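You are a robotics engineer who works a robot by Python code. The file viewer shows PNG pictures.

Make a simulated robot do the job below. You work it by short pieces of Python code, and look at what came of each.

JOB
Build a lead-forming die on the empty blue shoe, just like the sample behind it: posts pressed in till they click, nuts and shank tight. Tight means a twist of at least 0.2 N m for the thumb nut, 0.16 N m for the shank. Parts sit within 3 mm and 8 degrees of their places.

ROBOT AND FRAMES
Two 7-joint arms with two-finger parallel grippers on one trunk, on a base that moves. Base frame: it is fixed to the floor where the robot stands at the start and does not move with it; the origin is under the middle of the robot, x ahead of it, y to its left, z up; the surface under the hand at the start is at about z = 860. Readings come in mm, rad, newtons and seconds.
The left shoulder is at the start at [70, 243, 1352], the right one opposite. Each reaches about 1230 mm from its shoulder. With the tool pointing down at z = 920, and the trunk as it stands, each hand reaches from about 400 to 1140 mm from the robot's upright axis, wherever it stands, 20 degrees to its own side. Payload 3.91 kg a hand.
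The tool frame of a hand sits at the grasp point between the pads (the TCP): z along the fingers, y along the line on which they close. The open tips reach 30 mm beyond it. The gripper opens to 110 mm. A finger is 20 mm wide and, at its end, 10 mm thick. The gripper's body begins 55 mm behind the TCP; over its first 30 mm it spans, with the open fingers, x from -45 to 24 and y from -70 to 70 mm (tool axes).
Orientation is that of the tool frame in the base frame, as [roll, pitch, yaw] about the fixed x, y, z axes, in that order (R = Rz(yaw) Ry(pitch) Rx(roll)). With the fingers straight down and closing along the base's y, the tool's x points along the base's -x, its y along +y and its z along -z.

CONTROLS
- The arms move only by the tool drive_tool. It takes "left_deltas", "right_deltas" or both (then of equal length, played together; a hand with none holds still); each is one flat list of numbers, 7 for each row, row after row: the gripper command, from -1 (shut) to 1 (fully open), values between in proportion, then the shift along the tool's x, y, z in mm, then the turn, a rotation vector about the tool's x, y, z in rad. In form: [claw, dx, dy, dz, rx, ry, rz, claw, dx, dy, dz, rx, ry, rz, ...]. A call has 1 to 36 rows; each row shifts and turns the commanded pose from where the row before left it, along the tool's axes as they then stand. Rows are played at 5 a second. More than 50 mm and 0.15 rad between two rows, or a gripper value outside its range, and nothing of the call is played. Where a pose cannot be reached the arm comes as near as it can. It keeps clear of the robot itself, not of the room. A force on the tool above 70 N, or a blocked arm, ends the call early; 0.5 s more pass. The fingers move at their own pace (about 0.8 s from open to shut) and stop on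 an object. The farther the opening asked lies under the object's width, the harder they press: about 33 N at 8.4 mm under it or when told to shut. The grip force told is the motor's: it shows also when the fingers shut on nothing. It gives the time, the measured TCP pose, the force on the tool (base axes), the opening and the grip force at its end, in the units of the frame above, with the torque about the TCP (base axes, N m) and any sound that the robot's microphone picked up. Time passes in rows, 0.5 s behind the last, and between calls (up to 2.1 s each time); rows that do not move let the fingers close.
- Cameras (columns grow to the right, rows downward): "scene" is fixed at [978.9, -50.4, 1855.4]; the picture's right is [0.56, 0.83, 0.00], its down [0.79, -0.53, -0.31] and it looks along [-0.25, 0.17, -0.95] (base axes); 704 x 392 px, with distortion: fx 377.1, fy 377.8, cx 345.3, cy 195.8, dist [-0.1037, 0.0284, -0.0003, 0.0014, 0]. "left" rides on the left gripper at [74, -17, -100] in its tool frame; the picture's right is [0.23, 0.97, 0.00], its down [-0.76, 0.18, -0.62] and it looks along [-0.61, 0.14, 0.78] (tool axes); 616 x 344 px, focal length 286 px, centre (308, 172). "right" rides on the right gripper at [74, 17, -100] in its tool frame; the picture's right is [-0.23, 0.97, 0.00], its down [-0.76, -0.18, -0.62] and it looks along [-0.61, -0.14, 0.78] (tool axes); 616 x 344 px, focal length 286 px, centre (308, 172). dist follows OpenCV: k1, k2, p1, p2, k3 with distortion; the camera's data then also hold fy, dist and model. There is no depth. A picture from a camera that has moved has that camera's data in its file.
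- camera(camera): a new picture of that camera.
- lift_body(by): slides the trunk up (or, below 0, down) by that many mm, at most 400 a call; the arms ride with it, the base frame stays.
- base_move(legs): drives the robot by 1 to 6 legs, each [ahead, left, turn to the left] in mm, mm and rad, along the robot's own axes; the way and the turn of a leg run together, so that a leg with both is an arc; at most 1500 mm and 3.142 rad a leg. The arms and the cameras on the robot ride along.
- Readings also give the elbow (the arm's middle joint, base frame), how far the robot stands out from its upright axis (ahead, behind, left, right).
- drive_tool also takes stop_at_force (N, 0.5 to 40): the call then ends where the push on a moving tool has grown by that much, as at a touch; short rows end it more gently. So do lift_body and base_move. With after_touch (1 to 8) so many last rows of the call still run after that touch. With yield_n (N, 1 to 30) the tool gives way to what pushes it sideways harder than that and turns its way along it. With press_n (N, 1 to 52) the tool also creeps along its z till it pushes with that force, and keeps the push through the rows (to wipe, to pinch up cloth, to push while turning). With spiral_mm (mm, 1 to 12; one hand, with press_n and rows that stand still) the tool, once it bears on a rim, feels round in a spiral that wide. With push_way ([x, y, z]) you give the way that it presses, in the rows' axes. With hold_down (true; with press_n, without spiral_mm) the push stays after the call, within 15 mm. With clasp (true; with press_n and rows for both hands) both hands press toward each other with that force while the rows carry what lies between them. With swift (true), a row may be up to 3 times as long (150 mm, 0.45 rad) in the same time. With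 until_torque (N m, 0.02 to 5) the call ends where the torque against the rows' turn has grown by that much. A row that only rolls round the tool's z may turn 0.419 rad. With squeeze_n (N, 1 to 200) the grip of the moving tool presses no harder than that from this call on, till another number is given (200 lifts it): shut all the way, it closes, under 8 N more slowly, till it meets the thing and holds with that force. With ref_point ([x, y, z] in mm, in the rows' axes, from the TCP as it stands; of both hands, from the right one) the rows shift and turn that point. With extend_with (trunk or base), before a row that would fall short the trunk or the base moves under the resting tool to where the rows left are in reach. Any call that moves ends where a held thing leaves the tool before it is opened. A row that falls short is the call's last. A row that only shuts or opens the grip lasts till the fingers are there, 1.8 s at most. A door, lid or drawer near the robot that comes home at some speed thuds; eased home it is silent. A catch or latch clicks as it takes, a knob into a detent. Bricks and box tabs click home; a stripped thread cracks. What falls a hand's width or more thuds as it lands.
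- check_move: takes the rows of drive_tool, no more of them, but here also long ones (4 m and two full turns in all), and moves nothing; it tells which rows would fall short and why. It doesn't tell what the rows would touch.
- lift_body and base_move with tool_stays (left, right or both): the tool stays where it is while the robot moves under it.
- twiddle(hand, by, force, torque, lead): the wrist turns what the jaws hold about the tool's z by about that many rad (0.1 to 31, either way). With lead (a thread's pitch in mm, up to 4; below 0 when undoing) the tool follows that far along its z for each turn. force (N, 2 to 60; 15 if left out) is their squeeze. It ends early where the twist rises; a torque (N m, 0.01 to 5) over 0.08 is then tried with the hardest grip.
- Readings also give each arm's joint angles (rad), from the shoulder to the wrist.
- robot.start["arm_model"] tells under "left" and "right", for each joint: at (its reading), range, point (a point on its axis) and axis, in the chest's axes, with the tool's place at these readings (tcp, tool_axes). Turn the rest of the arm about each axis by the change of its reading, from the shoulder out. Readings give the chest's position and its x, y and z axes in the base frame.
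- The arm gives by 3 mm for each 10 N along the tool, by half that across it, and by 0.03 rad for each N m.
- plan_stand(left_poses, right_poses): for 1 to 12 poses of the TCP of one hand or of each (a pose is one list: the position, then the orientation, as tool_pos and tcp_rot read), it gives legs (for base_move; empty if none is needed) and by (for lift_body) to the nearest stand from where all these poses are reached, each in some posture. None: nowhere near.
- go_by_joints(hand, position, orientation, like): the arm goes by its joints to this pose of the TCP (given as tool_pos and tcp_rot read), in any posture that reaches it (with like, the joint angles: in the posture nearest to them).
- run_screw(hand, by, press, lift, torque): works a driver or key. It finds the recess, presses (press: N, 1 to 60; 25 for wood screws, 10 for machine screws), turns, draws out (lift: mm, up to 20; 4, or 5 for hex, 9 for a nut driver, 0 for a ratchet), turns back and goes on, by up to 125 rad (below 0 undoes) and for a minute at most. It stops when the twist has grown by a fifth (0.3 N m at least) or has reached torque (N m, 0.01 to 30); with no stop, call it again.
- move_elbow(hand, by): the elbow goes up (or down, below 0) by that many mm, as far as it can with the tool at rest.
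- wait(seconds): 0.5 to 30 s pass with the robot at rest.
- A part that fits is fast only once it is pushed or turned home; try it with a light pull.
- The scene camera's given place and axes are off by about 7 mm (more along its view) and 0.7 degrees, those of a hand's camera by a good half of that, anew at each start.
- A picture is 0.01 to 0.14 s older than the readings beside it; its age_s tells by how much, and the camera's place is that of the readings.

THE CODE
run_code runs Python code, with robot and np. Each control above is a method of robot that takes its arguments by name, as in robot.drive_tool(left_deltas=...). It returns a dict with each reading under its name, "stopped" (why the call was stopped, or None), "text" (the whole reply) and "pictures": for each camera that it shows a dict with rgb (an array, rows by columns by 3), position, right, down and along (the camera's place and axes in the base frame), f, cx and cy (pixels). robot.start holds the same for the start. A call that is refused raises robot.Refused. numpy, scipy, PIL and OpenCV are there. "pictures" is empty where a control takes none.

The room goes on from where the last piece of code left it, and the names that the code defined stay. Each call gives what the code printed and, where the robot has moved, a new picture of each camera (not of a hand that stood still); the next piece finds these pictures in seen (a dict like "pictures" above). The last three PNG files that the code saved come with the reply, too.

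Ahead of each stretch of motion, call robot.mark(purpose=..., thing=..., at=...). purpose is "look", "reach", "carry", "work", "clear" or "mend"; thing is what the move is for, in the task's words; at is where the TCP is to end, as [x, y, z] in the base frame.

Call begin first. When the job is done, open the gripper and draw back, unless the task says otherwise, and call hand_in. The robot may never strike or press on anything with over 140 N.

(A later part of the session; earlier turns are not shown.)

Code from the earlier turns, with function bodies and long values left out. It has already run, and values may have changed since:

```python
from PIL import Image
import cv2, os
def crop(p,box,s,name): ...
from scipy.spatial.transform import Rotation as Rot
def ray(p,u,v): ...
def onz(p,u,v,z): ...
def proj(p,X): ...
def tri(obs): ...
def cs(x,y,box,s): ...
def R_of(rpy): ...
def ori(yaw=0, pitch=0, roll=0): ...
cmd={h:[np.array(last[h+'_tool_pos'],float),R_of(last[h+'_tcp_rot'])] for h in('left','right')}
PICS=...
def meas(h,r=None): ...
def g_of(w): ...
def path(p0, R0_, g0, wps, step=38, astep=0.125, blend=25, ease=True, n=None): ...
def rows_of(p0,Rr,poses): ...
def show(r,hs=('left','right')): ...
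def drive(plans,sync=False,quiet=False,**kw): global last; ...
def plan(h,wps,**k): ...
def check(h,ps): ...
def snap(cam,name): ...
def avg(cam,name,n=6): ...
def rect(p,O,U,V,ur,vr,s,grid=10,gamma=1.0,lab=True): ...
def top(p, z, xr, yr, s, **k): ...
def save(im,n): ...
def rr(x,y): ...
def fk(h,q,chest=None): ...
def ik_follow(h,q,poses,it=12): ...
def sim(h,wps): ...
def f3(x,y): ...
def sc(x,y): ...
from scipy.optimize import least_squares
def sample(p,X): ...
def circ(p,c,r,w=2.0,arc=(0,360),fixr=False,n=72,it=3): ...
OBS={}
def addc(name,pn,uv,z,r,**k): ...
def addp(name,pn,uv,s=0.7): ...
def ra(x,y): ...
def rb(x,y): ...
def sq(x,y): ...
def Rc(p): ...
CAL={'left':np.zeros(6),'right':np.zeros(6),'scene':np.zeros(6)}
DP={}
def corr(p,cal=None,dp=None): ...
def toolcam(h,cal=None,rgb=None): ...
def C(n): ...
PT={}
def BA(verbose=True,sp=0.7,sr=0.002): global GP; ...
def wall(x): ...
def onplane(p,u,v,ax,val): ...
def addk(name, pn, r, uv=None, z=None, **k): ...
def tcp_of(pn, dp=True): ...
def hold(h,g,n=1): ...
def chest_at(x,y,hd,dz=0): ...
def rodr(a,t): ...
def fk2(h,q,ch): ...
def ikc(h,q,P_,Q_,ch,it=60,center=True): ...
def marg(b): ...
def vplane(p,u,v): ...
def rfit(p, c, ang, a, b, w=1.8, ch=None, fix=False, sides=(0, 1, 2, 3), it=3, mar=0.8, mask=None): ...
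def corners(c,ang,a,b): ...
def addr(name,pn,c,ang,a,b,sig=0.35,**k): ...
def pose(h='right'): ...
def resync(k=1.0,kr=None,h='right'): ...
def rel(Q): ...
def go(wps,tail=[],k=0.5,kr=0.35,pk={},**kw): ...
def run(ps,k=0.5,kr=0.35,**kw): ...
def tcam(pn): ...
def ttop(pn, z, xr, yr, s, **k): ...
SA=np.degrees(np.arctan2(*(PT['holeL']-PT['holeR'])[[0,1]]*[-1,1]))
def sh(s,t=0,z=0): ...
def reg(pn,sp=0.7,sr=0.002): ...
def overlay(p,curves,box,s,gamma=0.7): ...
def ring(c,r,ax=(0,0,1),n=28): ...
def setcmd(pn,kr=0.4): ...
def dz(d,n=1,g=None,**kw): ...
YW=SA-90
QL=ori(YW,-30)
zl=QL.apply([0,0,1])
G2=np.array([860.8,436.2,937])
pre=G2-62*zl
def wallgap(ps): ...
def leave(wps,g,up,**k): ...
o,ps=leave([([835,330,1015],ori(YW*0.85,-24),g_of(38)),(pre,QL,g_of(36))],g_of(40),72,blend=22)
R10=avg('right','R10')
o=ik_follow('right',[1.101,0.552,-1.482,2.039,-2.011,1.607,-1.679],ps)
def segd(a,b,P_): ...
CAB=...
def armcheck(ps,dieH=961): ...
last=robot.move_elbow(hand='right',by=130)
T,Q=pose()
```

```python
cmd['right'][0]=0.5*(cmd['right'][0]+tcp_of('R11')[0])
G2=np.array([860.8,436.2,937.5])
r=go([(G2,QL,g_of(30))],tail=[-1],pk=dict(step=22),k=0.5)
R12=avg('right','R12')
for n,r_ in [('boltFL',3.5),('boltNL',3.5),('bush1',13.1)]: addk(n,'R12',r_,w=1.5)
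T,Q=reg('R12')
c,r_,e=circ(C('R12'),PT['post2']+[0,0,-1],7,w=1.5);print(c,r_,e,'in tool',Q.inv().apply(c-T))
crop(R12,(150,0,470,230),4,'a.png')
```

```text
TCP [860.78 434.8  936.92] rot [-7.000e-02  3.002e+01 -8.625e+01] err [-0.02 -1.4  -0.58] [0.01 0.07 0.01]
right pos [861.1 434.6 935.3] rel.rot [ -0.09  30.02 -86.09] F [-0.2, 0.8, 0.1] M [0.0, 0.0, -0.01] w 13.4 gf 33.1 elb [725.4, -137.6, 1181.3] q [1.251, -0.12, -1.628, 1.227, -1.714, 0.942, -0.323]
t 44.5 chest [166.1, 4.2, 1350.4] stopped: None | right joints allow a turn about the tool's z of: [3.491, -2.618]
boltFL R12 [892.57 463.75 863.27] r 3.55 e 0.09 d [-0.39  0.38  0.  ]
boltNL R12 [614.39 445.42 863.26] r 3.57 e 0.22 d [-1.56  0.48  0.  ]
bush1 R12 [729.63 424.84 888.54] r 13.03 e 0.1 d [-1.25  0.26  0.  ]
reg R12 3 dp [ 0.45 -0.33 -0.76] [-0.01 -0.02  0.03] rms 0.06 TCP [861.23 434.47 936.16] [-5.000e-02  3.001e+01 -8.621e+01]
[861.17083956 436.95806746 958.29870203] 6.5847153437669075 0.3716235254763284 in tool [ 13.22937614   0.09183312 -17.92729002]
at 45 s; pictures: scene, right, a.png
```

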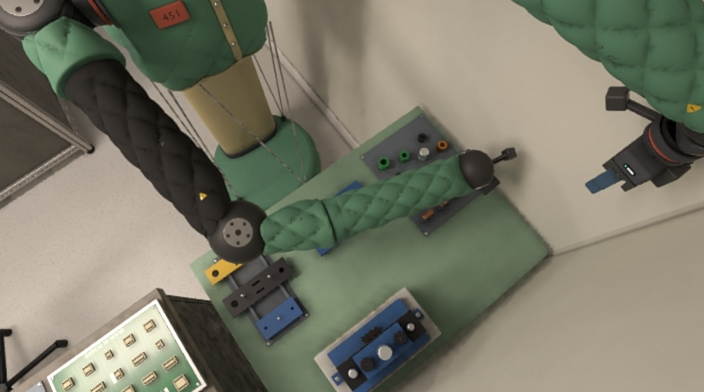

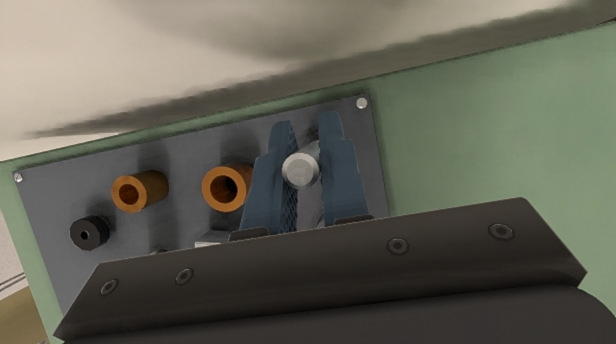

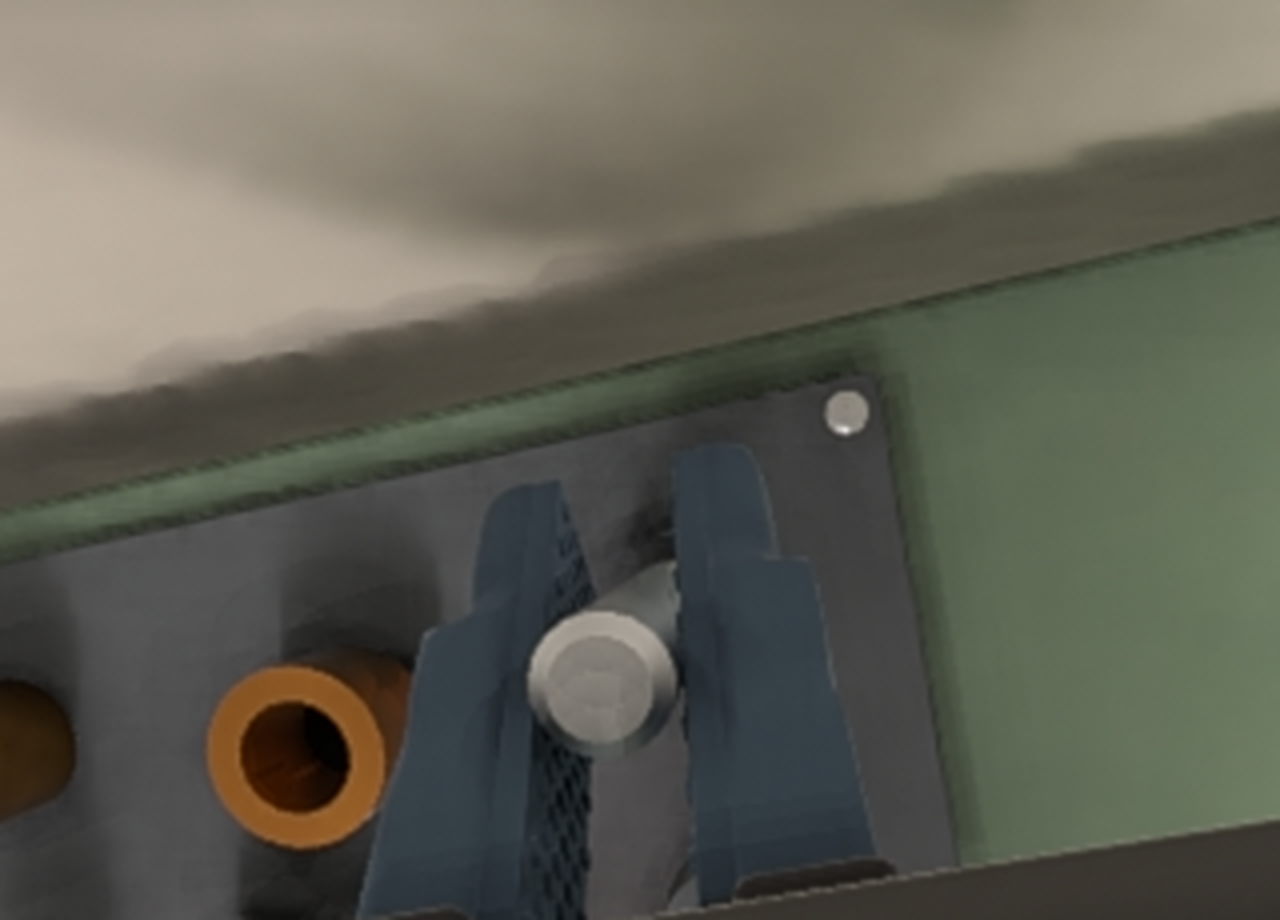

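```python
SC=(PT['holeL']+PT['holeR'])/2
T,Q=tcp_of('R12');offb=Q.inv().apply(np.array([860.95,436.6,862.8])-T)   # spigot end in the tool frame
tg=PT['holeL']-QL.apply(offb);print(offb,tg)
p0=cmd['right'][0]
ps=path(*cmd['right'],-1,[(p0+[0,0,20],None)],n=2,ease=False)
ps+=path(ps[-1][0],ps[-1][1],-1,[(p0+[0,-3,68],None),(tg+[0,0,50],QL),(tg+[0,0,12],QL)],blend=25)
check('right',ps);armcheck(ps)
robot.mark(purpose='carry',thing='thin post',at=list(tg+[0,0,-14]))
r=run(ps,k=0.5)
R13=avg('right','R13');crop(R13,(0,0,616,280),2.8,'a.png')
```

```text
[-34.83069264  -0.07735516  64.59773791] [740.76698612 138.92832752 951.58004674]
15 rows: every row is in reach
axis gap to cabinet/die [178. 167.] end elbow [ 696. -451. 1200.] q [ 1.27  0.47 -1.68  1.98 -1.86  0.93 -0.12]
TCP [742.48 137.95 961.81] rot [-3.000e-02  3.000e+01 -8.616e+01] err [ 1.71 -0.98 -1.77] [0.   0.03 0.07]
right pos [741.1 138.7 963. ] rel.rot [-3.000e-02  3.014e+01 -8.603e+01] F [-0.3, -0.5, -0.4] M [-0.03, 0.0, -0.04] w 13.4 gf 33.3 elb [699.4, -450.4, 1200.3] q [1.274, 0.463, -1.681, 1.991, -1.878, 0.941, -0.093]
t 48.6 chest [164.9, -1.9, 1349.4] stopped: None | right joints allow a turn about the tool's z of: [3.84, -2.967]
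at 49 s; pictures: scene, right, a.png
```

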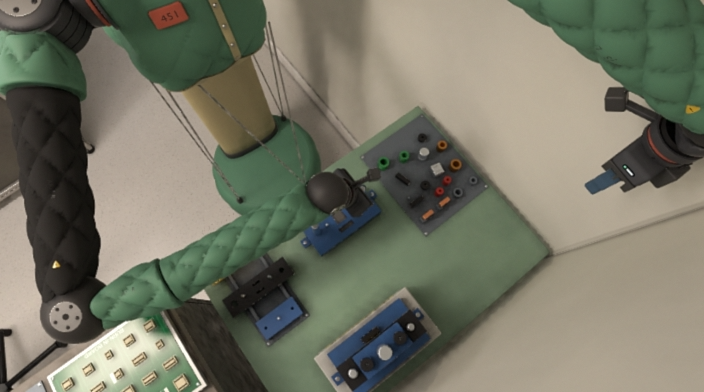

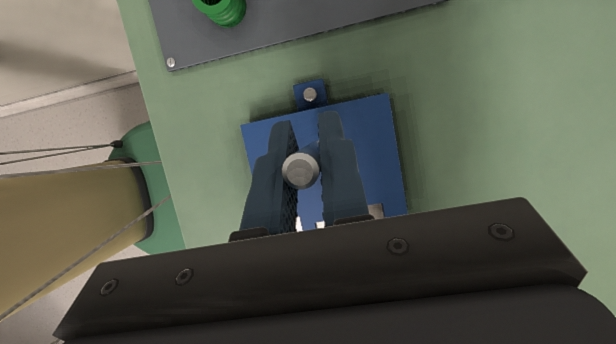

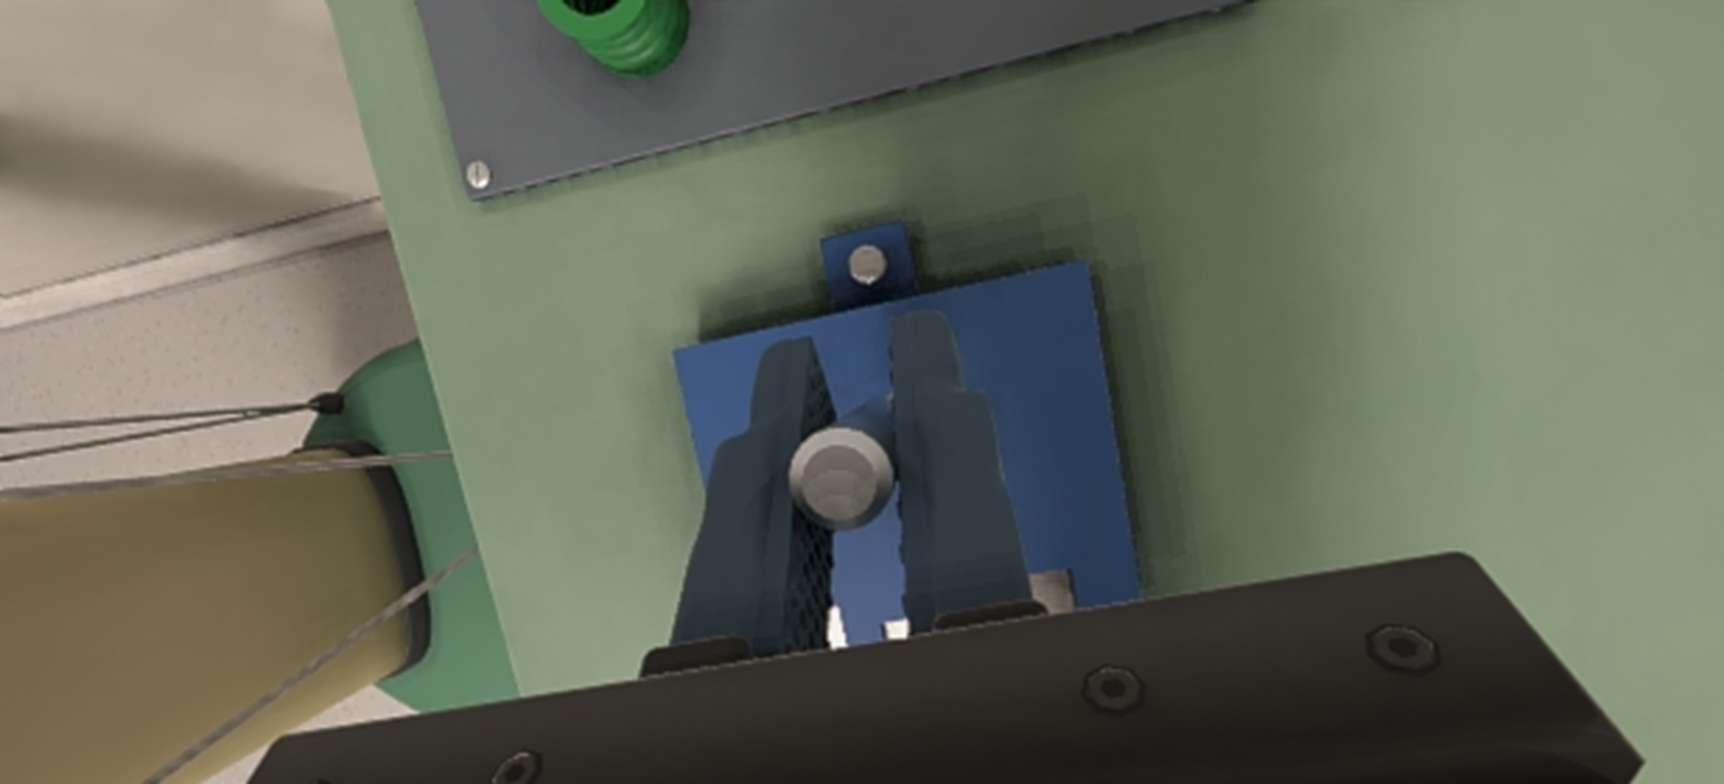

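```python
def gmask(pn,extra=[]):
    p=PICS[pn];tc=toolcam(p['hand']);m=np.zeros(p['rgb'].shape[:2],np.uint8);w=p['w']/2
    boxes=[((-11,11),(s*(w-1),s*(w+12)),(0,31)) for s in(1,-1)]+[((-11,11),(s*(w-1),s*(w+17)),(-56,8)) for s in(1,-1)]+[((-24,24.5),(-55,55),(-80,-54))]+[((-15,17),(s*(w-2),s*(w+17)),(-70,-50)) for s in(1,-1)]+extra
    for b in boxes:
        uv=proj(tc,[[x,y,z] for x in b[0] for y in b[1] for z in b[2]]);cv2.fillConvexPoly(m,cv2.convexHull(uv.round().astype(np.int32)),1)
    m[280:]=1;m=cv2.dilate(m,np.ones((7,7),np.uint8))
    return lambda uv:m[np.clip(uv[:,1].round().astype(int),0,m.shape[0]-1),np.clip(uv[:,0].round().astype(int),0,m.shape[1]-1)]==0
for pn in('R3','R4','R7','R9','R13'):
    o=rfit(C(pn),sh(0),SA,54.2,99,mask=gmask(pn),mar=0.95,w=1.5,ch=(-1,-1,1));print(pn,o[0].round(2),np.round(o[1:],2))
addk('earL','R13',5);addk('boltNR','R13',3.5,w=1.5)
addp('shoeNL','R13',(673/2.8-.35,351/2.8-.35),0.5);addp('shoeFL','R13',(1087/2.8-.35,261/2.8-.35),0.5)
T,Q=reg('R13');print(T+Q.apply(offb),PT['holeL'])
print(circ(corr(PICS['R13'],dp=DP['R13']),T+Q.apply([13.23,0.09,-17.93]),6.6,w=1.5),T+Q.apply([13.23,0.09,-17.93]))
save(top(C('R13'),SC[2],(680,810),(100,190),8,grid=5),'a.png')
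```

```text
R3 [744.62  69.22 878.23] [ 3.79 54.23 99.9   0.22]
R4 [744.15  69.31 878.23] [  3.87  55.65 100.18   0.21]
R7 [744.37  68.99 878.23] [  3.73  55.47 100.05   0.16]
R9 [745.22  69.01 878.23] [3.7400e+00 5.4580e+01 1.0007e+02 1.0000e-01]
R13 [746.56  70.14 878.23] [ 4.37 54.66 99.04  0.19]
earL R13 [738.36 180.23 865.88] r 4.99 e 0.12 d [ 0.45 -0.63  0.  ]
boltNR R13 [631.73 221.4  863.26] r 3.48 e 0.09 d [ 0.94 -0.9   0.  ]
reg R13 4 dp [-0.36  0.57  0.34] [0.05 0.06 0.03] rms 0.41 TCP [742.12 138.52 962.15] [ -0.09  30.06 -86.17]
[741.78741556 140.71436578 888.78889681] [740.54906988 141.05318795 878.22141836]
(array([742.10980447, 140.82902733, 984.29035579]), np.float64(6.727908219918047), 0.28004600143653585) [742.0690653  140.99314102 984.29035579]
at 49 s; pictures: a.png
```

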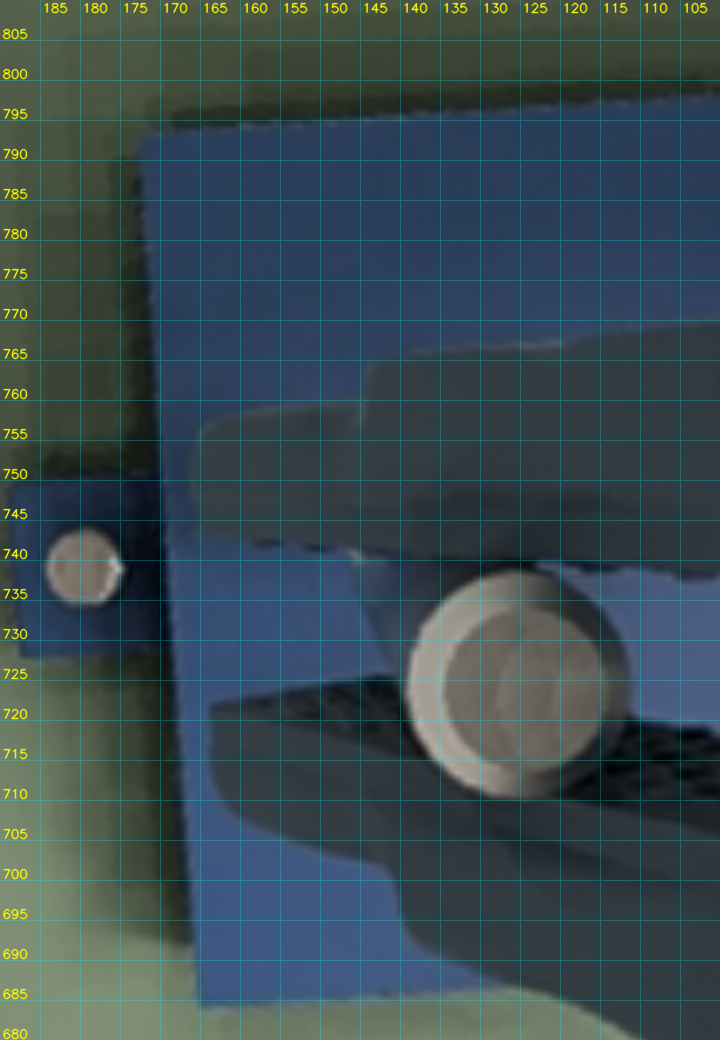

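```python
setcmd('R13');x,y,z=cmd['right'][0]+[-1.2,0.3,0]
robot.mark(purpose='work',thing='thin post',at=[x,y,937])
ps=[(np.array([x,y,z-d]),QL,-1) for d in (4,8,11,14,17,20,22.5)]
r=run(ps,k=0,stop_at_force=6)
```

```text
TCP [741.26 140.38 949.81] rot [-8.000e-02  3.006e+01 -8.622e+01] err [ 0.35  1.56 10.17] [0.06 0.08 0.04]
right pos [740.5 139.1 949.6] rel.rot [  0.09  30.14 -86.03] F [-0.5, 0.4, -0.4] M [0.06, 0.02, -0.02] w 13.4 gf 33.7 elb [696.7, -447.5, 1192.4] q [1.258, 0.459, -1.688, 1.981, -1.895, 0.932, -0.096]
t 50.3 chest [164.8, -1.8, 1349.4] stopped: stopped in row 6 (right hand): the force on the tool changed by as much as was asked; the commanded pose now lies on the row's line, as far along as the tool got | right joints allow a turn about the tool's z of: [3.84, -2.967] / stopped in row 6 (right hand): the force on the tool changed by as much as was asked; the commanded pose now lies on the row's line, as far along as the tool got
at 50 s; pictures: scene, right
```

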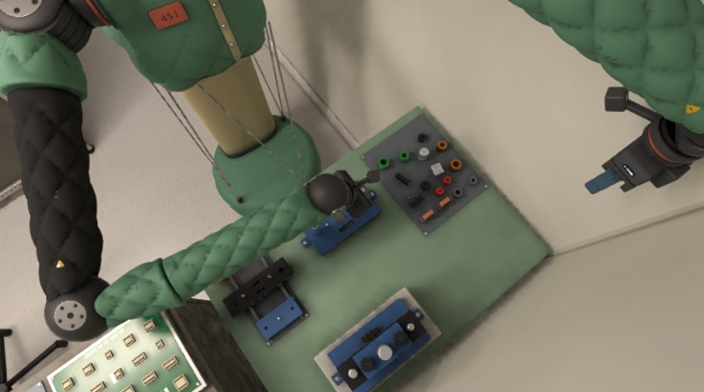

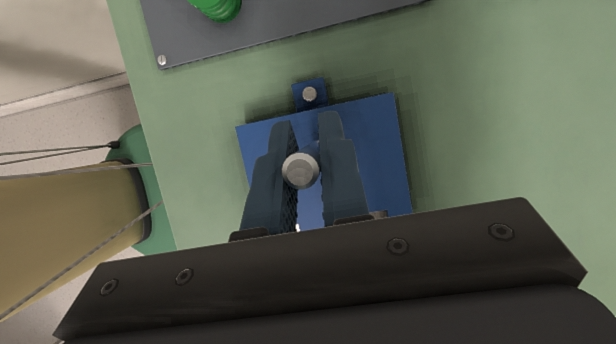

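```python
for n,(s,t) in dict(shoeNL=(100,-54.6),shoeFL=(100,54.6),shoeNR=(-100,-54.6),shoeFR=(-100,54.6)).items(): PT[n]=sh(s,t)
def lines_reg(pn,segs,w=1.5,it=3,extra=[],sp=0.8,sr=0.002,pts=True):
    # register a picture on known straight edges (pairs of 3D points on level planes) plus any point features
    mk=gmask(pn,extra);DP.setdefault(pn,np.zeros(6))
    ks=[k for k in OBS if k[1]==pn and k[0] in PT] if pts else []
    for k in range(it):
        p=C(pn);E=[]
        for A,B,ch in segs:
            A=np.array(A);B=np.array(B);t=(B-A)/np.linalg.norm(B-A);n=np.array([-t[1],t[0],0]);L=np.linalg.norm(B-A)
            ts=np.linspace(0.06*L,0.94*L,max(6,int(L/3)));rs=np.linspace(-w,w,31);X=A+ts[:,None,None]*t+rs[None,:,None]*n;I,uv=sample(p,X)
            G=np.linalg.norm(np.diff(I,axis=1),axis=2) if ch is None else np.abs(np.diff(I@np.array(ch,float),axis=1))
            G2=np.maximum(G-0.55*G.max(1,keepdims=True),0);re=(G2*(rs[1:]+rs[:-1])/2).sum(1)/(G2.sum(1)+1e-9);u=uv[:,15]
            ok=(u[:,0]>3)&(u[:,0]<612)&(u[:,1]>3)&(u[:,1]<340)&mk(u)&(G.sum(1)>0.8)&((X[:,15]-p['position'])@p['along']>20)
            for i in np.where(ok)[0]: E.append((A,n,proj(p,A+ts[i]*t+re[i]*n)[0]))
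        UV=np.array([e[2] for e in E]);An=np.array([e[0] for e in E]);Nn=np.array([e[1] for e in E])
        def f(d):
            q=corr(PICS[pn],dp=d);D=((UV[:,0]-q['cx'])/q['f'])[:,None]*q['right']+((UV[:,1]-q['cy'])/q['f'])[:,None]*q['down']+q['along']
            X=q['position']+D*((An[:,2]-q['position'][2])/D[:,2])[:,None];r=[((X-An)*Nn).sum(1)/0.5,d/[sp,sp,sp,sr,sr,sr]]
            if ks: r.append(((proj(q,[PT[k[0]] for k in ks])-np.array([OBS[k][0] for k in ks]))/0.35).ravel())
            return np.concatenate(r)
        s=least_squares(f,DP[pn],loss='cauchy',x_scale=[1,1,1,.003,.003,.003]);DP[pn]=s.x
    T,Q=tcp_of(pn);print('lreg',pn,len(E),len(ks),'dp',s.x[:3].round(2),np.degrees(s.x[3:]).round(2),'edge rms mm',(0.5*np.sqrt(np.mean(s.fun[:len(E)]**2))).round(2),'TCP',T.round(2),rel(Q));return T,Q
def rectsegs(c,ang,a,b,ch):
    q=corners(c,ang,a,b);return [(q[i],q[(i+1)%4],ch) for i in range(4)]
SHOE=rectsegs(sh(0),SA,54.6,100,(-1,-1,1.5))
R14=avg('right','R14');addk('earL','R14',5);addk('boltNR','R14',3.5,w=1.5)
T,Q=lines_reg('R14',SHOE);print(T+Q.apply(offb),PT['holeL'])
print(circ(C('R14'),T+Q.apply([13.23,0.09,-17.93]),6.6,w=1.5),T+Q.apply([13.23,0.09,-17.93]))
print(np.abs(R14['rgb'][140:195,280:322].astype(int)-R12['rgb'][140:195,280:322]).mean())
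a=[np.array(Image.fromarray(p['rgb']).crop((275,125,335,200)).resize((600,750),Image.BICUBIC)) for p in (R12,R14)];save((255*(np.hstack(a)/255.)**0.7).astype(np.uint8),'a.png')
```

```text
earL R14 [738.01 181.71 865.88] r 5.09 e 0.1 d [0.1  0.85 0.  ]
boltNR R14 [630.52 223.26 863.26] r 3.51 e 0.11 d [-0.27  0.96  0.  ]
lreg R14 49 2 dp [-0.26 -1.31 -1.85] [ 0.02  0.03 -0.04] edge rms mm 0.28 TCP [741.   139.07 947.96] [ -0.12  30.09 -86.28]
[740.64538134 141.29836485 874.60642037] [740.54906988 141.05318795 878.22141836]
(array([740.98884641, 141.35202002, 970.10787261]), np.float64(6.732592251349891), 0.26524571355633064) [740.966604   141.53319468 970.10787261]
13.267965367965369
at 50 s; pictures: a.png
```

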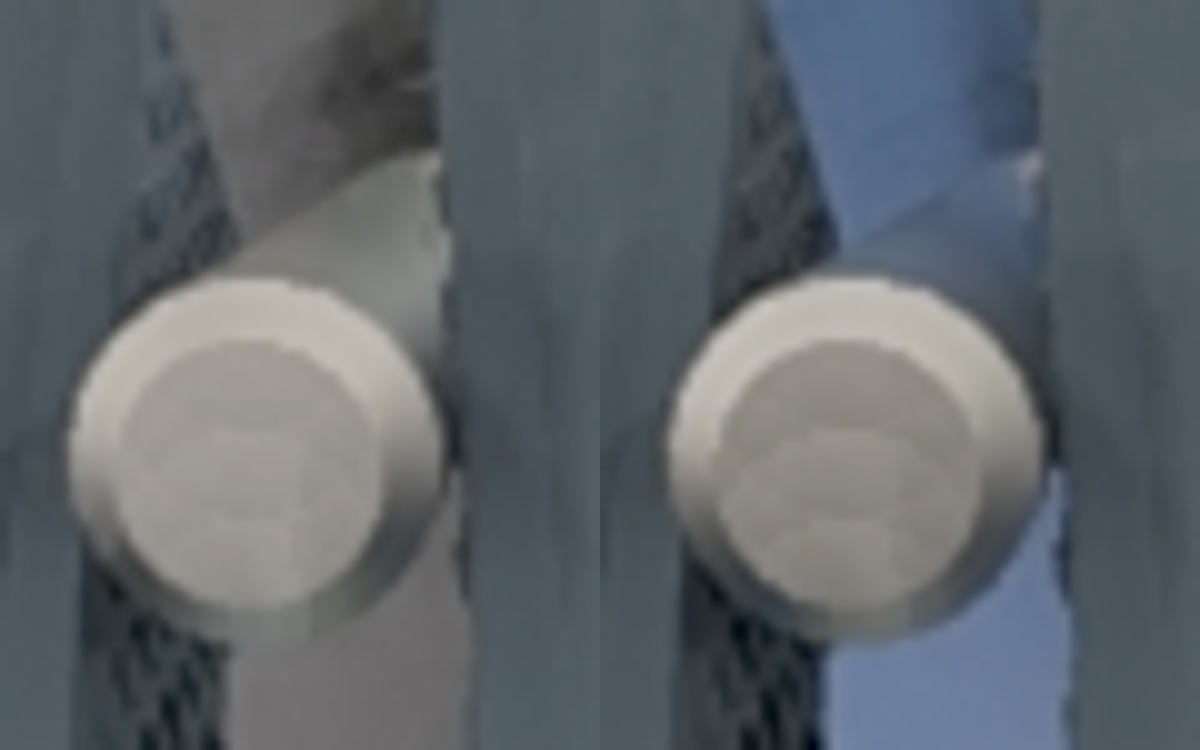

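```python
pw=[float(v) for v in QL.inv().apply([0,0,-1])]
r=run(hold('right',-1,9),k=1,press_n=30,push_way=pw)
```

```text
TCP [740.13 138.87 934.66] rot [  0.14  30.47 -86.04] err [ -1.13  -1.51 -15.15] [ 0.42 -0.16  0.07]
right pos [741.  139.5 935.8] rel.rot [  0.09  30.48 -85.98] F [-3.5, 0.2, 26.9] M [0.06, 0.09, 0.0] w 13.4 gf 32.8 elb [691.3, -450.3, 1182.1] q [1.236, 0.459, -1.691, 1.963, -1.904, 0.916, -0.115]
t 52.4 chest [162.2, -1.3, 1350.3] stopped: None | right joints allow a turn about the tool's z of: [3.84, -4.014] / heard: snap
at 52 s; pictures: scene, right
```

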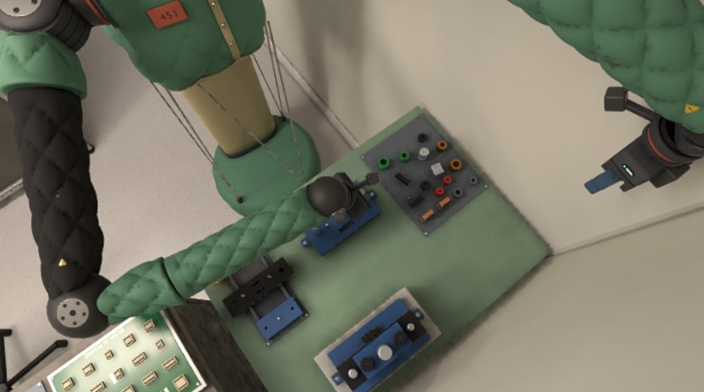

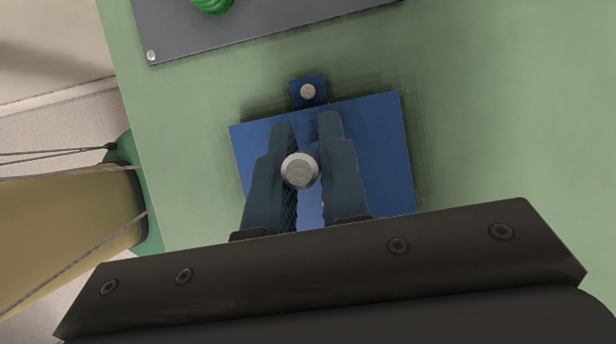

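```python
robot.mark(purpose='work',thing='thin post (light test pull)',at=[740.5,139,936])
z0=pose()[0][2]
r=dz(12.5,n=4)
print('rise',pose()[0][2]-z0)
for n,pn,r_ in [('bush1','R12',7.4),('bush1','R12',13),('bush2','R12',9.4),('bush2','R12',15)]:
    c,rr_,e=circ(C(pn),PT[n],r_,w=1.3);print(n,c.round(2),round(rr_,2),round(e,2))
```

```text
TCP [740.18 138.98 934.59] rot [  0.11  30.38 -86.08] err [  0.05   0.11 -12.57] [ 0.18 -0.08  0.02]
right pos [741.  139.6 935.7] rel.rot [-3.000e-02  3.031e+01 -8.609e+01] F [-2.2, -1.3, -2.5] M [0.22, 0.01, 0.02] w 13.1 gf 33.1 elb [692.6, -448.0, 1181.1] q [1.236, 0.459, -1.689, 1.97, -1.909, 0.92, -0.108]
t 53.4 chest [163.6, -0.9, 1348.3] stopped: None | right joints allow a turn about the tool's z of: [3.84, -4.014]
rise -0.07263426764848191
bush1 [730.65 424.56 888.54] 7.16 0.09
bush1 [730.79 424.56 888.54] 12.97 0.1
bush2 [797.93 420.46 888.55] 9.09 0.08
bush2 [798.19 420.38 888.55] 15.04 0.11
at 53 s; pictures: scene
```

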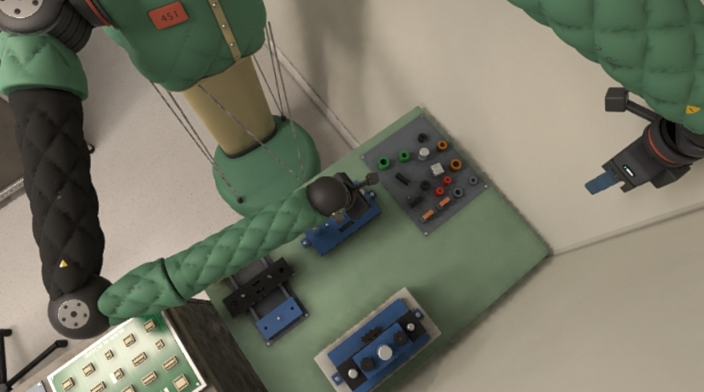

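```python
cmd['right']=[np.array([740.8,139.2,936.5]),QL]
uy=np.array([-np.sin(np.radians(SA)),np.cos(np.radians(SA)),0]);ux=np.array([uy[1],-uy[0],0])
GB=np.array([730.7,424.5,898.5])-10*uy
o,ps=leave([(GB+[0,-25,70],QL,g_of(42)),(GB+[0,0,32],QL,g_of(42))],g_of(36),68,blend=25)
print('wall gap',wallgap(ps));check('right',o+ps);armcheck(ps)
robot.mark(purpose='clear',thing='thin post',at=[741,139,1004])
run(o,k=0.5,kr=0.3)
robot.mark(purpose='reach',thing='small bushing',at=list(GB))
r=run(ps,k=0.5)
R15=avg('right','R15');crop(R15,(0,0,616,280),2.5,'a.png')
addk('boltNL','R15',3.5,w=1.5);addk('bush1','R15',7.15,w=1.5);addk('bush2','R15',9.1,w=1.5);addk('nut1','R15',3,w=1.5);addk('boltFL','R15',3.5,w=1.5)
T,Q=reg('R15')
```

```text
wall gap 40.55480866056888
13 rows: every row is in reach
axis gap to cabinet/die [170. 156.] end elbow [ 724. -176. 1160.] q [ 1.22 -0.05 -1.68  1.52 -1.91  0.94 -0.03]
TCP [739.85 138.94 936.54] rot [  0.09  29.77 -86.03] err [-0.95 -0.26  0.04] [-0.23 -0.09  0.14]
right pos [740.4 139.  937.4] rel.rot [ -0.09  29.68 -86.09] F [0.2, -0.2, -0.1] M [0.02, -0.02, 0.0] w 36.4 gf 0.1 elb [692.4, -447.0, 1184.2] q [1.241, 0.457, -1.691, 1.97, -1.911, 0.932, -0.101]
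t 55.0 chest [163.6, -0.8, 1348.7] stopped: None | right joints allow a turn about the tool's z of: [3.84, -4.014]
TCP [731.9  414.05 931.3 ] rot [ -0.13  30.16 -86.52] err [ 0.54 -0.47  0.8 ] [ 0.15  0.12 -0.23]
right pos [732.8 413.2 932.2] rel.rot [ -0.15  30.14 -86.44] F [-0.1, -0.6, -0.4] M [0.0, 0.04, 0.01] w 42.2 gf 0.1 elb [723.3, -181.2, 1161.9] q [1.218, -0.045, -1.677, 1.555, -1.934, 0.955, 0.003]
t 58.8 chest [164.8, 1.9, 1348.6] stopped: None | right joints allow a turn about the tool's z of: [3.316, -2.967]
boltNL R15 [615.18 445.7  863.26] r 3.43 e 0.12 d [-0.77  0.76  0.  ]
bush1 R15 [730.16 425.15 888.54] r 7.12 e 0.16 d [-0.72  0.57  0.  ]
bush2 R15 [798.1  421.09 888.55] r 9.19 e 0.07 d [-0.23  0.42  0.  ]
nut1 R15 [679.15 396.01 878.87] r 2.83 e 0.35 d [0.86 0.15 0.  ]
boltFL R15 [893.22 464.21 863.27] r 3.57 e 0.12 d [0.26 0.85 0.  ]
reg R15 5 dp [ 0.44 -0.49 -0.63] [-0.07  0.06 -0.02] rms 0.71 TCP [732.34 413.57 930.67] [ -0.2   30.09 -86.57]
at 59 s; pictures: scene, right, a.png
```

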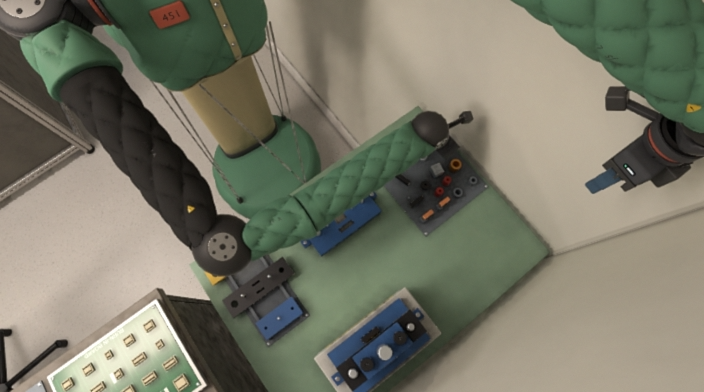

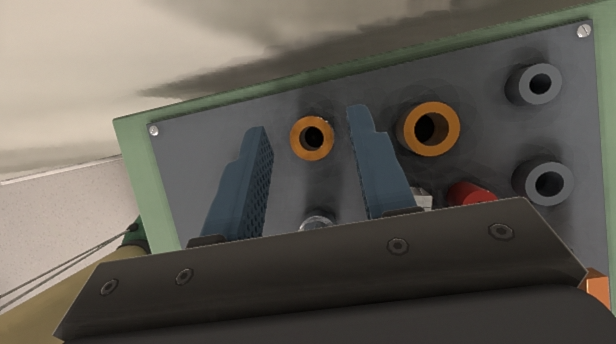

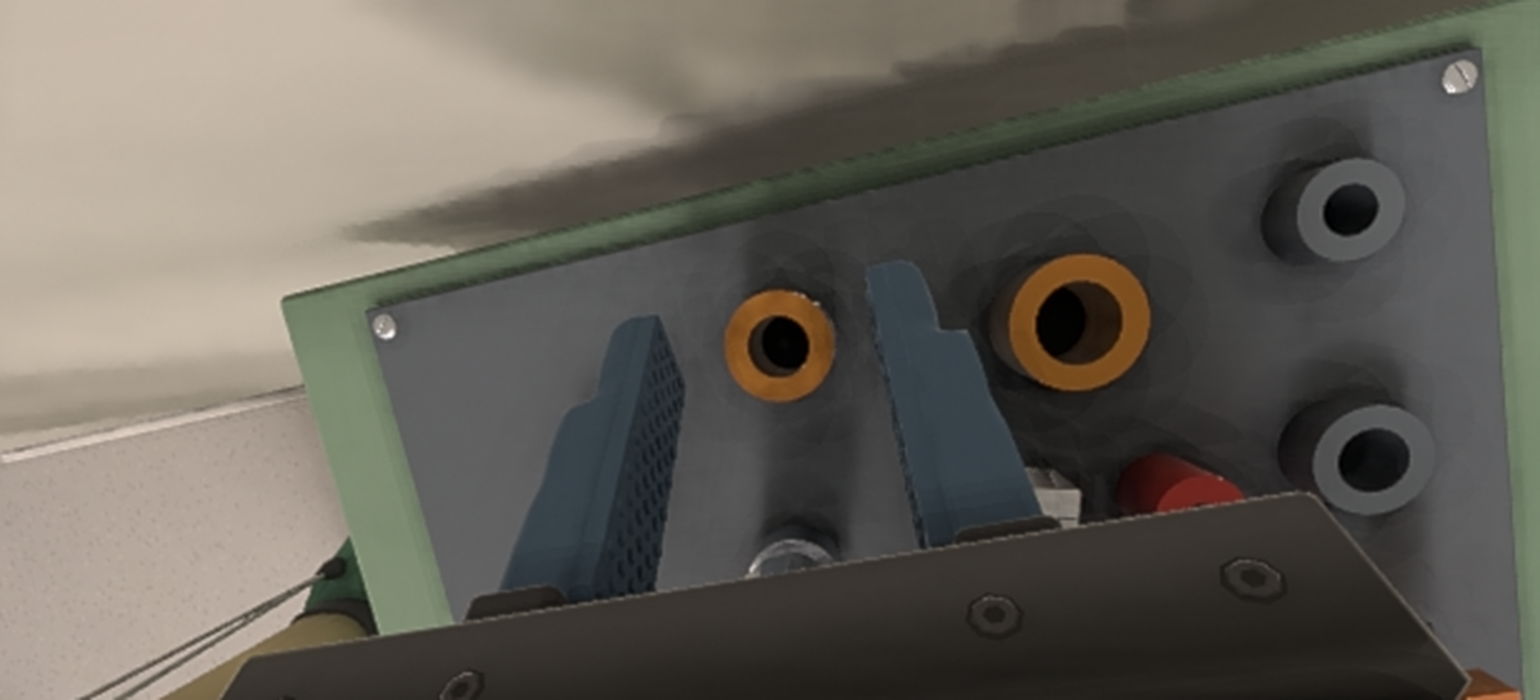

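```python
OBS.pop(('nut1','R15'));T,Q=reg('R15')
cmd['right'][0]=0.5*(cmd['right'][0]+T)
r=go([(GB,QL,g_of(38))],tail=[-1],pk=dict(step=20),k=0.5)
R16=avg('right','R16');addk('boltNL','R16',3.5,w=1.5);addk('bush2','R16',9.1,w=1.5)
T,Q=reg('R16')
c,r_,e=circ(C('R16'),PT['bush1'],7.15,w=1.5);c2,r2,e2=circ(C('R16'),PT['bush1'],13,w=1.5);print(c,r_,e,c2,r2,e2)
inh=Q.inv().apply(c-T);print('top centre in tool',inh)
crop(R16,(150,0,470,230),4,'a.png')
```

```text
reg R15 4 dp [ 0.55 -0.56 -0.71] [-0.05  0.08  0.01] rms 0.14 TCP [732.44 413.49 930.59] [ -0.22  30.11 -86.56]
TCP [731.71 414.68 898.65] rot [  0.15  29.66 -86.28] err [0.35 0.16 0.15] [-0.34 -0.15 -0.14]
right pos [732.7 413.9 898.3] rel.rot [  0.09  29.56 -86.26] F [0.9, -0.4, 0.7] M [-0.03, 0.01, 0.01] w 25.0 gf 32.8 elb [721.0, -176.9, 1147.4] q [1.196, -0.056, -1.707, 1.52, -1.95, 0.927, -0.009]
t 60.4 chest [164.7, 2.3, 1347.9] stopped: None | right joints allow a turn about the tool's z of: [3.491, -2.967]
boltNL R16 [615.65 444.42 863.26] r 3.52 e 0.14 d [-0.3  -0.52  0.  ]
bush2 R16 [798.1  420.03 888.55] r 9.25 e 0.07 d [-0.23 -0.64  0.  ]
reg R16 2 dp [ 0.25  0.59 -0.05] [-0.   -0.01  0.03] rms 0.03 TCP [731.96 415.27 898.6 ] [  0.16  29.65 -86.26]
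[731.23028339 424.55929593 888.54311833] 7.197987649804269 0.27757987135529283 [731.34448916 424.71581966 888.54311833] 13.078123443568035 0.27842274593128197
top centre in tool [ 3.12403929 -0.15395524 13.3455304 ]
at 60 s; pictures: scene, right, a.png
```

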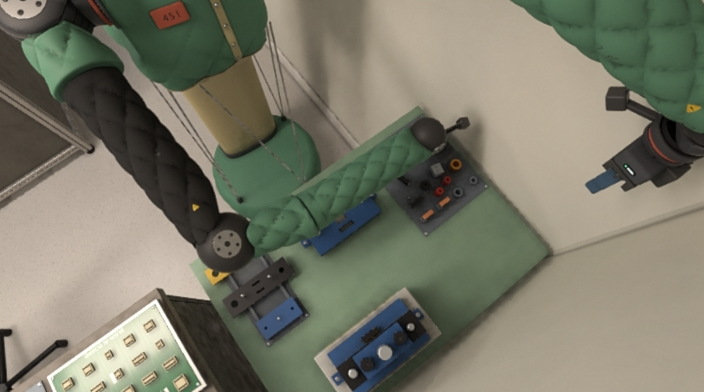

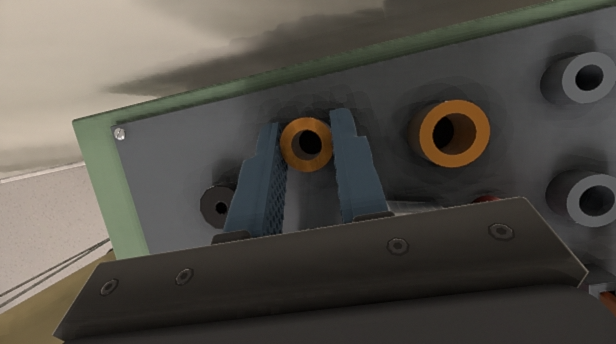

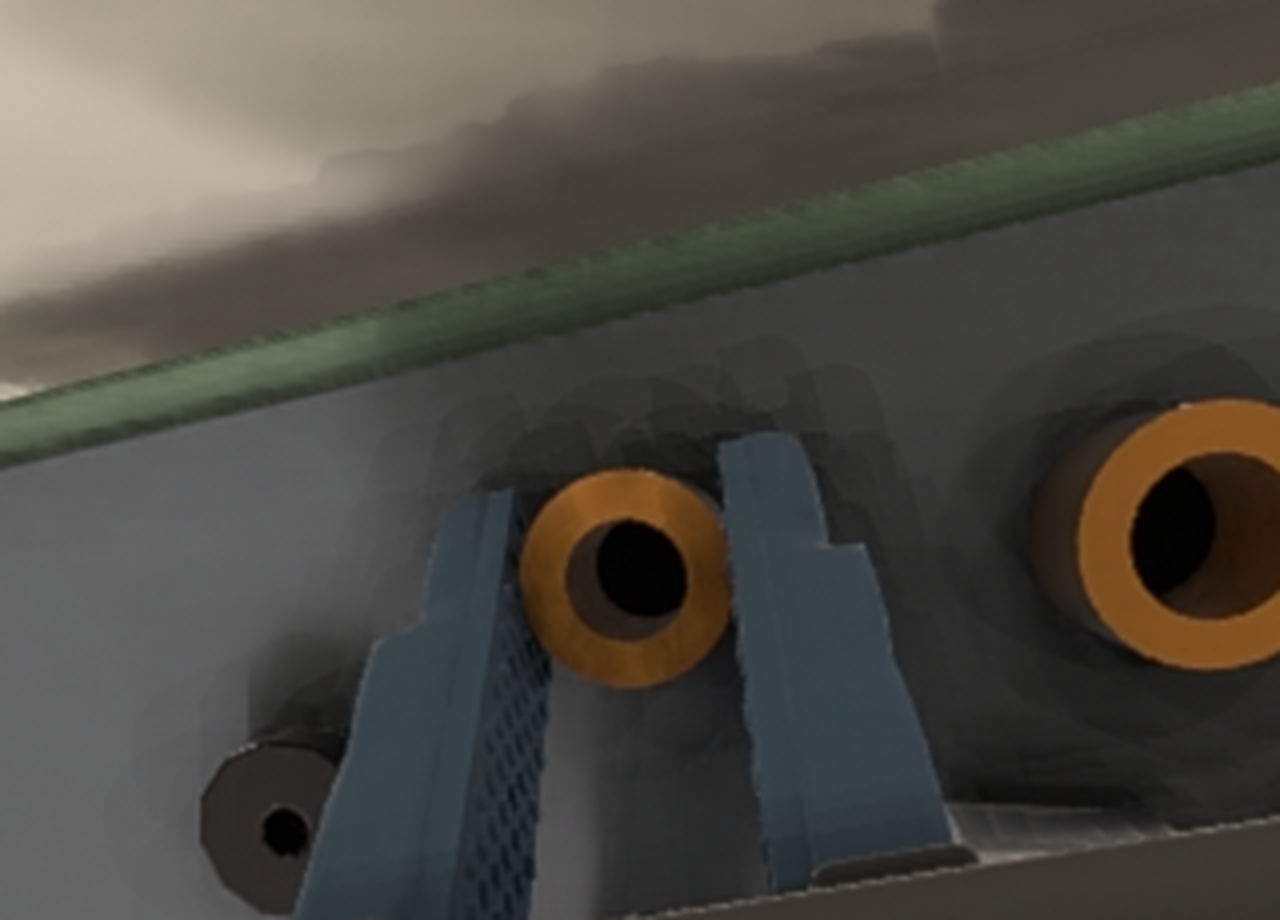

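```python
def level(Q):
    # the same turn, but with the closing line level
    y=Q.apply([0,1,0]);y2=np.array([y[0],y[1],0]);y2/=np.linalg.norm(y2);return Rot.from_rotvec(np.cross(y,y2))*Q
QB=level(Q);inb=inh+QB.inv().apply([0,0,-26]);ZP=SC[2]+82
tg=sh(72,0,82)-QB.apply(inb);print(tg)
p0=cmd['right'][0]
ps=plan('right',[(p0+[0,0,68],None),(tg+[0,25,30],QB),(tg+[0,0,26],QB),(tg+[0,0,8],QB)],blend=25,step=34)
check('right',ps)
robot.mark(purpose='carry',thing='small bushing',at=list(tg+[0,0,-82]))
r=run(ps,k=0.5)
R17=avg('right','R17');addk('earL','R17',5);addk('boltNR','R17',3.5,w=1.5);addk('boltFR','R17',3.5,w=1.5)
T,Q=lines_reg('R17',SHOE);print('bore',T+Q.apply(inb),'post',sh(72,0,82))
print(circ(C('R17'),T+Q.apply(inh),7.15,w=1.5),T+Q.apply(inh))
save(overlay(C('R17'),[ring(sh(72,0,82),5),ring(T+Q.apply(inb),7.2)],(270,105,345,185),12),'a.png')
```

```text
[741.37671021 131.66656214 996.28518813]
13 rows: every row is in reach
TCP [ 743.66  130.65 1004.06] rot [ 3.000e-02  2.973e+01 -8.640e+01] err [ 2.28 -1.01 -0.23] [ 0.08 -0.02 -0.08]
right pos [ 743.4  131.8 1004.3] rel.rot [  0.09  29.68 -86.26] F [0.7, -0.5, -0.7] M [-0.04, -0.02, 0.0] w 25.0 gf 32.9 elb [699.6, -460.9, 1217.4] q [1.307, 0.482, -1.637, 2.03, -1.838, 0.99, -0.08]
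t 64.1 chest [164.3, 0.1, 1349.4] stopped: None | right joints allow a turn about the tool's z of: [3.665, -2.967]
earL R17 [738.17 180.9  865.88] r 5.17 e 0.1 d [0.26 0.04 0.  ]
boltNR R17 [630.8  222.55 863.26] r 3.52 e 0.14 d [0.01 0.25 0.  ]
boltFR R17 [907.75 240.84 863.24] r 3.5 e 0.0 d [0. 0. 0.]
lreg R17 65 3 dp [-0.97 -1.14 -0.89] [-0.   -0.03 -0.04] edge rms mm 0.34 TCP [ 742.69  129.51 1003.17] [ 6.000e-02  2.973e+01 -8.643e+01]
bore [741.98518576 138.85241233 967.13125583] post [740.62692489 140.95549436 960.23331937]
(array([741.95626565, 138.28132837, 993.13122339]), np.float64(7.116499594859969), 0.38353587448814697) [741.96389095 138.81729668 993.13122339]
at 64 s; pictures: scene, right, a.png
```

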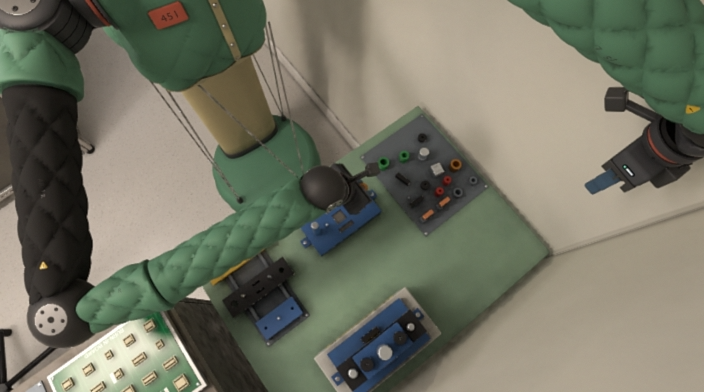

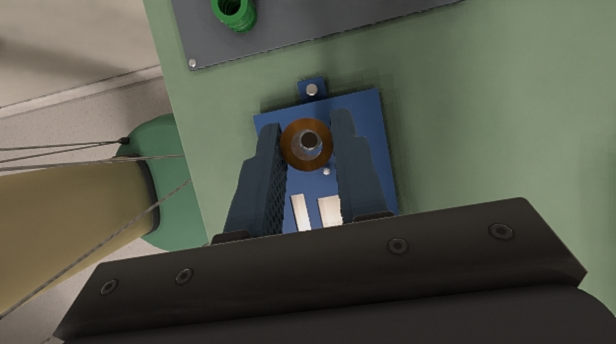

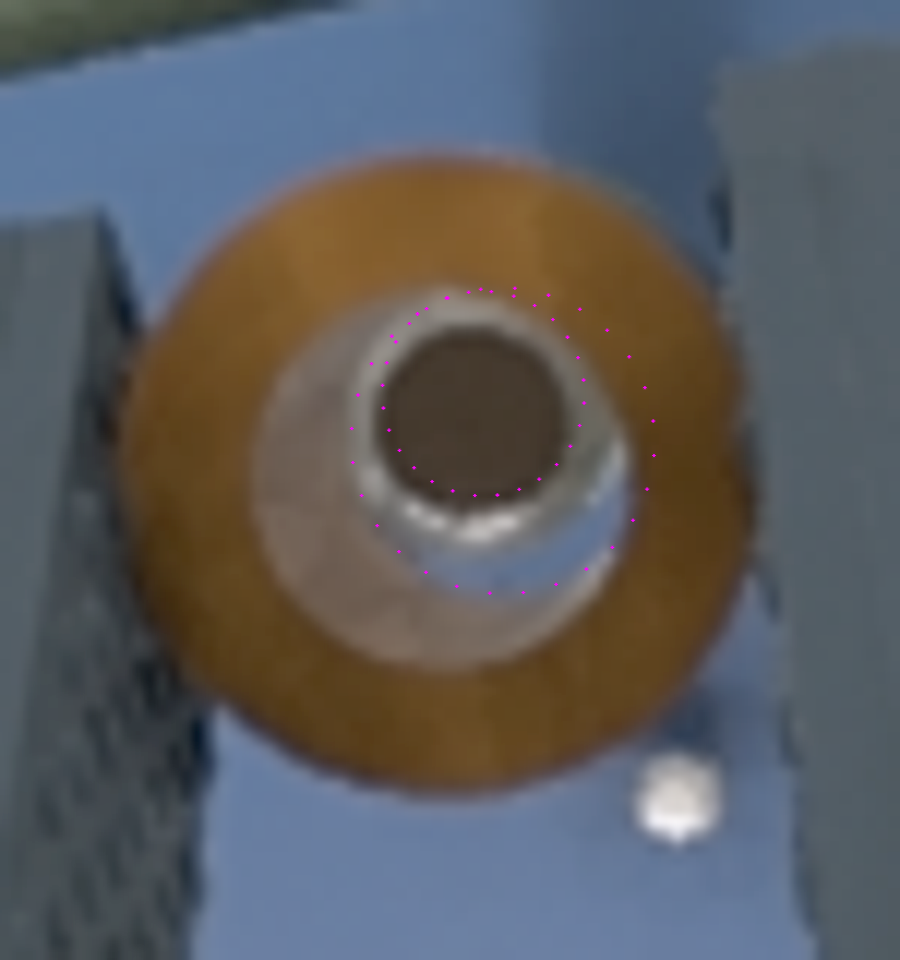

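```python
def vis(pn,X,m=4):
    uv=proj(C(pn),X)[0];return m<uv[0]<616-m and m<uv[1]<344-m and gmask(pn)(uv[None])[0] and (np.array(X)-C(pn)['position'])@C(pn)['along']>20
def addv(pn,lst):
    for n,r_ in lst:
        if vis(pn,PT[n],8):
            p=C(pn);c,r2,e=circ(p,PT[n],r_,w=1.6)
            if e<0.3 and abs(r2-r_)<0.7 and np.linalg.norm(c-PT[n])<3: OBS[(n,pn)]=(proj(p,c)[0],0.3)
            else: print('skip',n,c.round(1),round(r2,2),round(e,2))
FIX=[('earL',5.1),('earR',5),('boltNR',3.5),('boltFR',3.5),('boltNL',3.5),('boltFL',3.5)]
OBS.pop(('boltFR','R17'));T,Q=lines_reg('R17',SHOE)
cp,rp,e=circ(C('R17'),sh(72,0,82)+[-0.3,-0.6,0],4.7,w=1.2);cb,rb_,e2=circ(C('R17'),T+Q.apply(inh),13,w=1.2);print(cp,rp,e,cb,rb_,e2)
d=(cp-cb)*[1,1,0];print(d)
cmd['right'][0]=T.copy();p=T+d
robot.mark(purpose='work',thing='small bushing',at=[p[0],p[1],914.5])
zs=[T[2]-3,T[2]-6,T[2]-9,T[2]-13]+list(np.arange(T[2]-18,911,-5))
r=run([(np.array([p[0],p[1],z]),QB,-1) for z in zs],k=0,stop_at_force=7)
```

```text
lreg R17 65 2 dp [-0.9  -1.09 -1.29] [-0.01  0.02 -0.02] edge rms mm 0.34 TCP [ 742.75  129.57 1002.77] [ 1.000e-02  2.972e+01 -8.644e+01]
[739.92305813 139.76275596 960.23331937] 4.7037511609464255 0.09441966088557432 [742.05647631 138.98109135 992.72547845] 12.749683144302 0.20487823261055724
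[-2.13341818  0.78166461 -0.        ]
TCP [741.25 133.11 996.12] rot [  0.24  29.7  -86.3 ] err [ 0.63  2.76 81.35] [ 0.06 -0.2  -0.09]
right pos [739.5 131.4 995.5] rel.rot [  0.21  29.68 -86.26] F [0.8, -1.2, -0.9] M [-0.02, -0.03, -0.02] w 25.0 gf 33.5 elb [698.1, -458.3, 1211.7] q [1.295, 0.478, -1.642, 2.03, -1.855, 0.988, -0.075]
t 65.7 chest [164.2, 0.2, 1349.4] stopped: stopped in row 6 (right hand): the force on the tool changed by as much as was asked; the commanded pose now lies on the row's line, as far along as the tool got | right joints allow a turn about the tool's z of: [3.665, -2.967] / stopped in row 6 (right hand): the force on the tool changed by as much as was asked; the commanded pose now lies on the row's line, as far along as the tool got
at 66 s; pictures: scene, right
```

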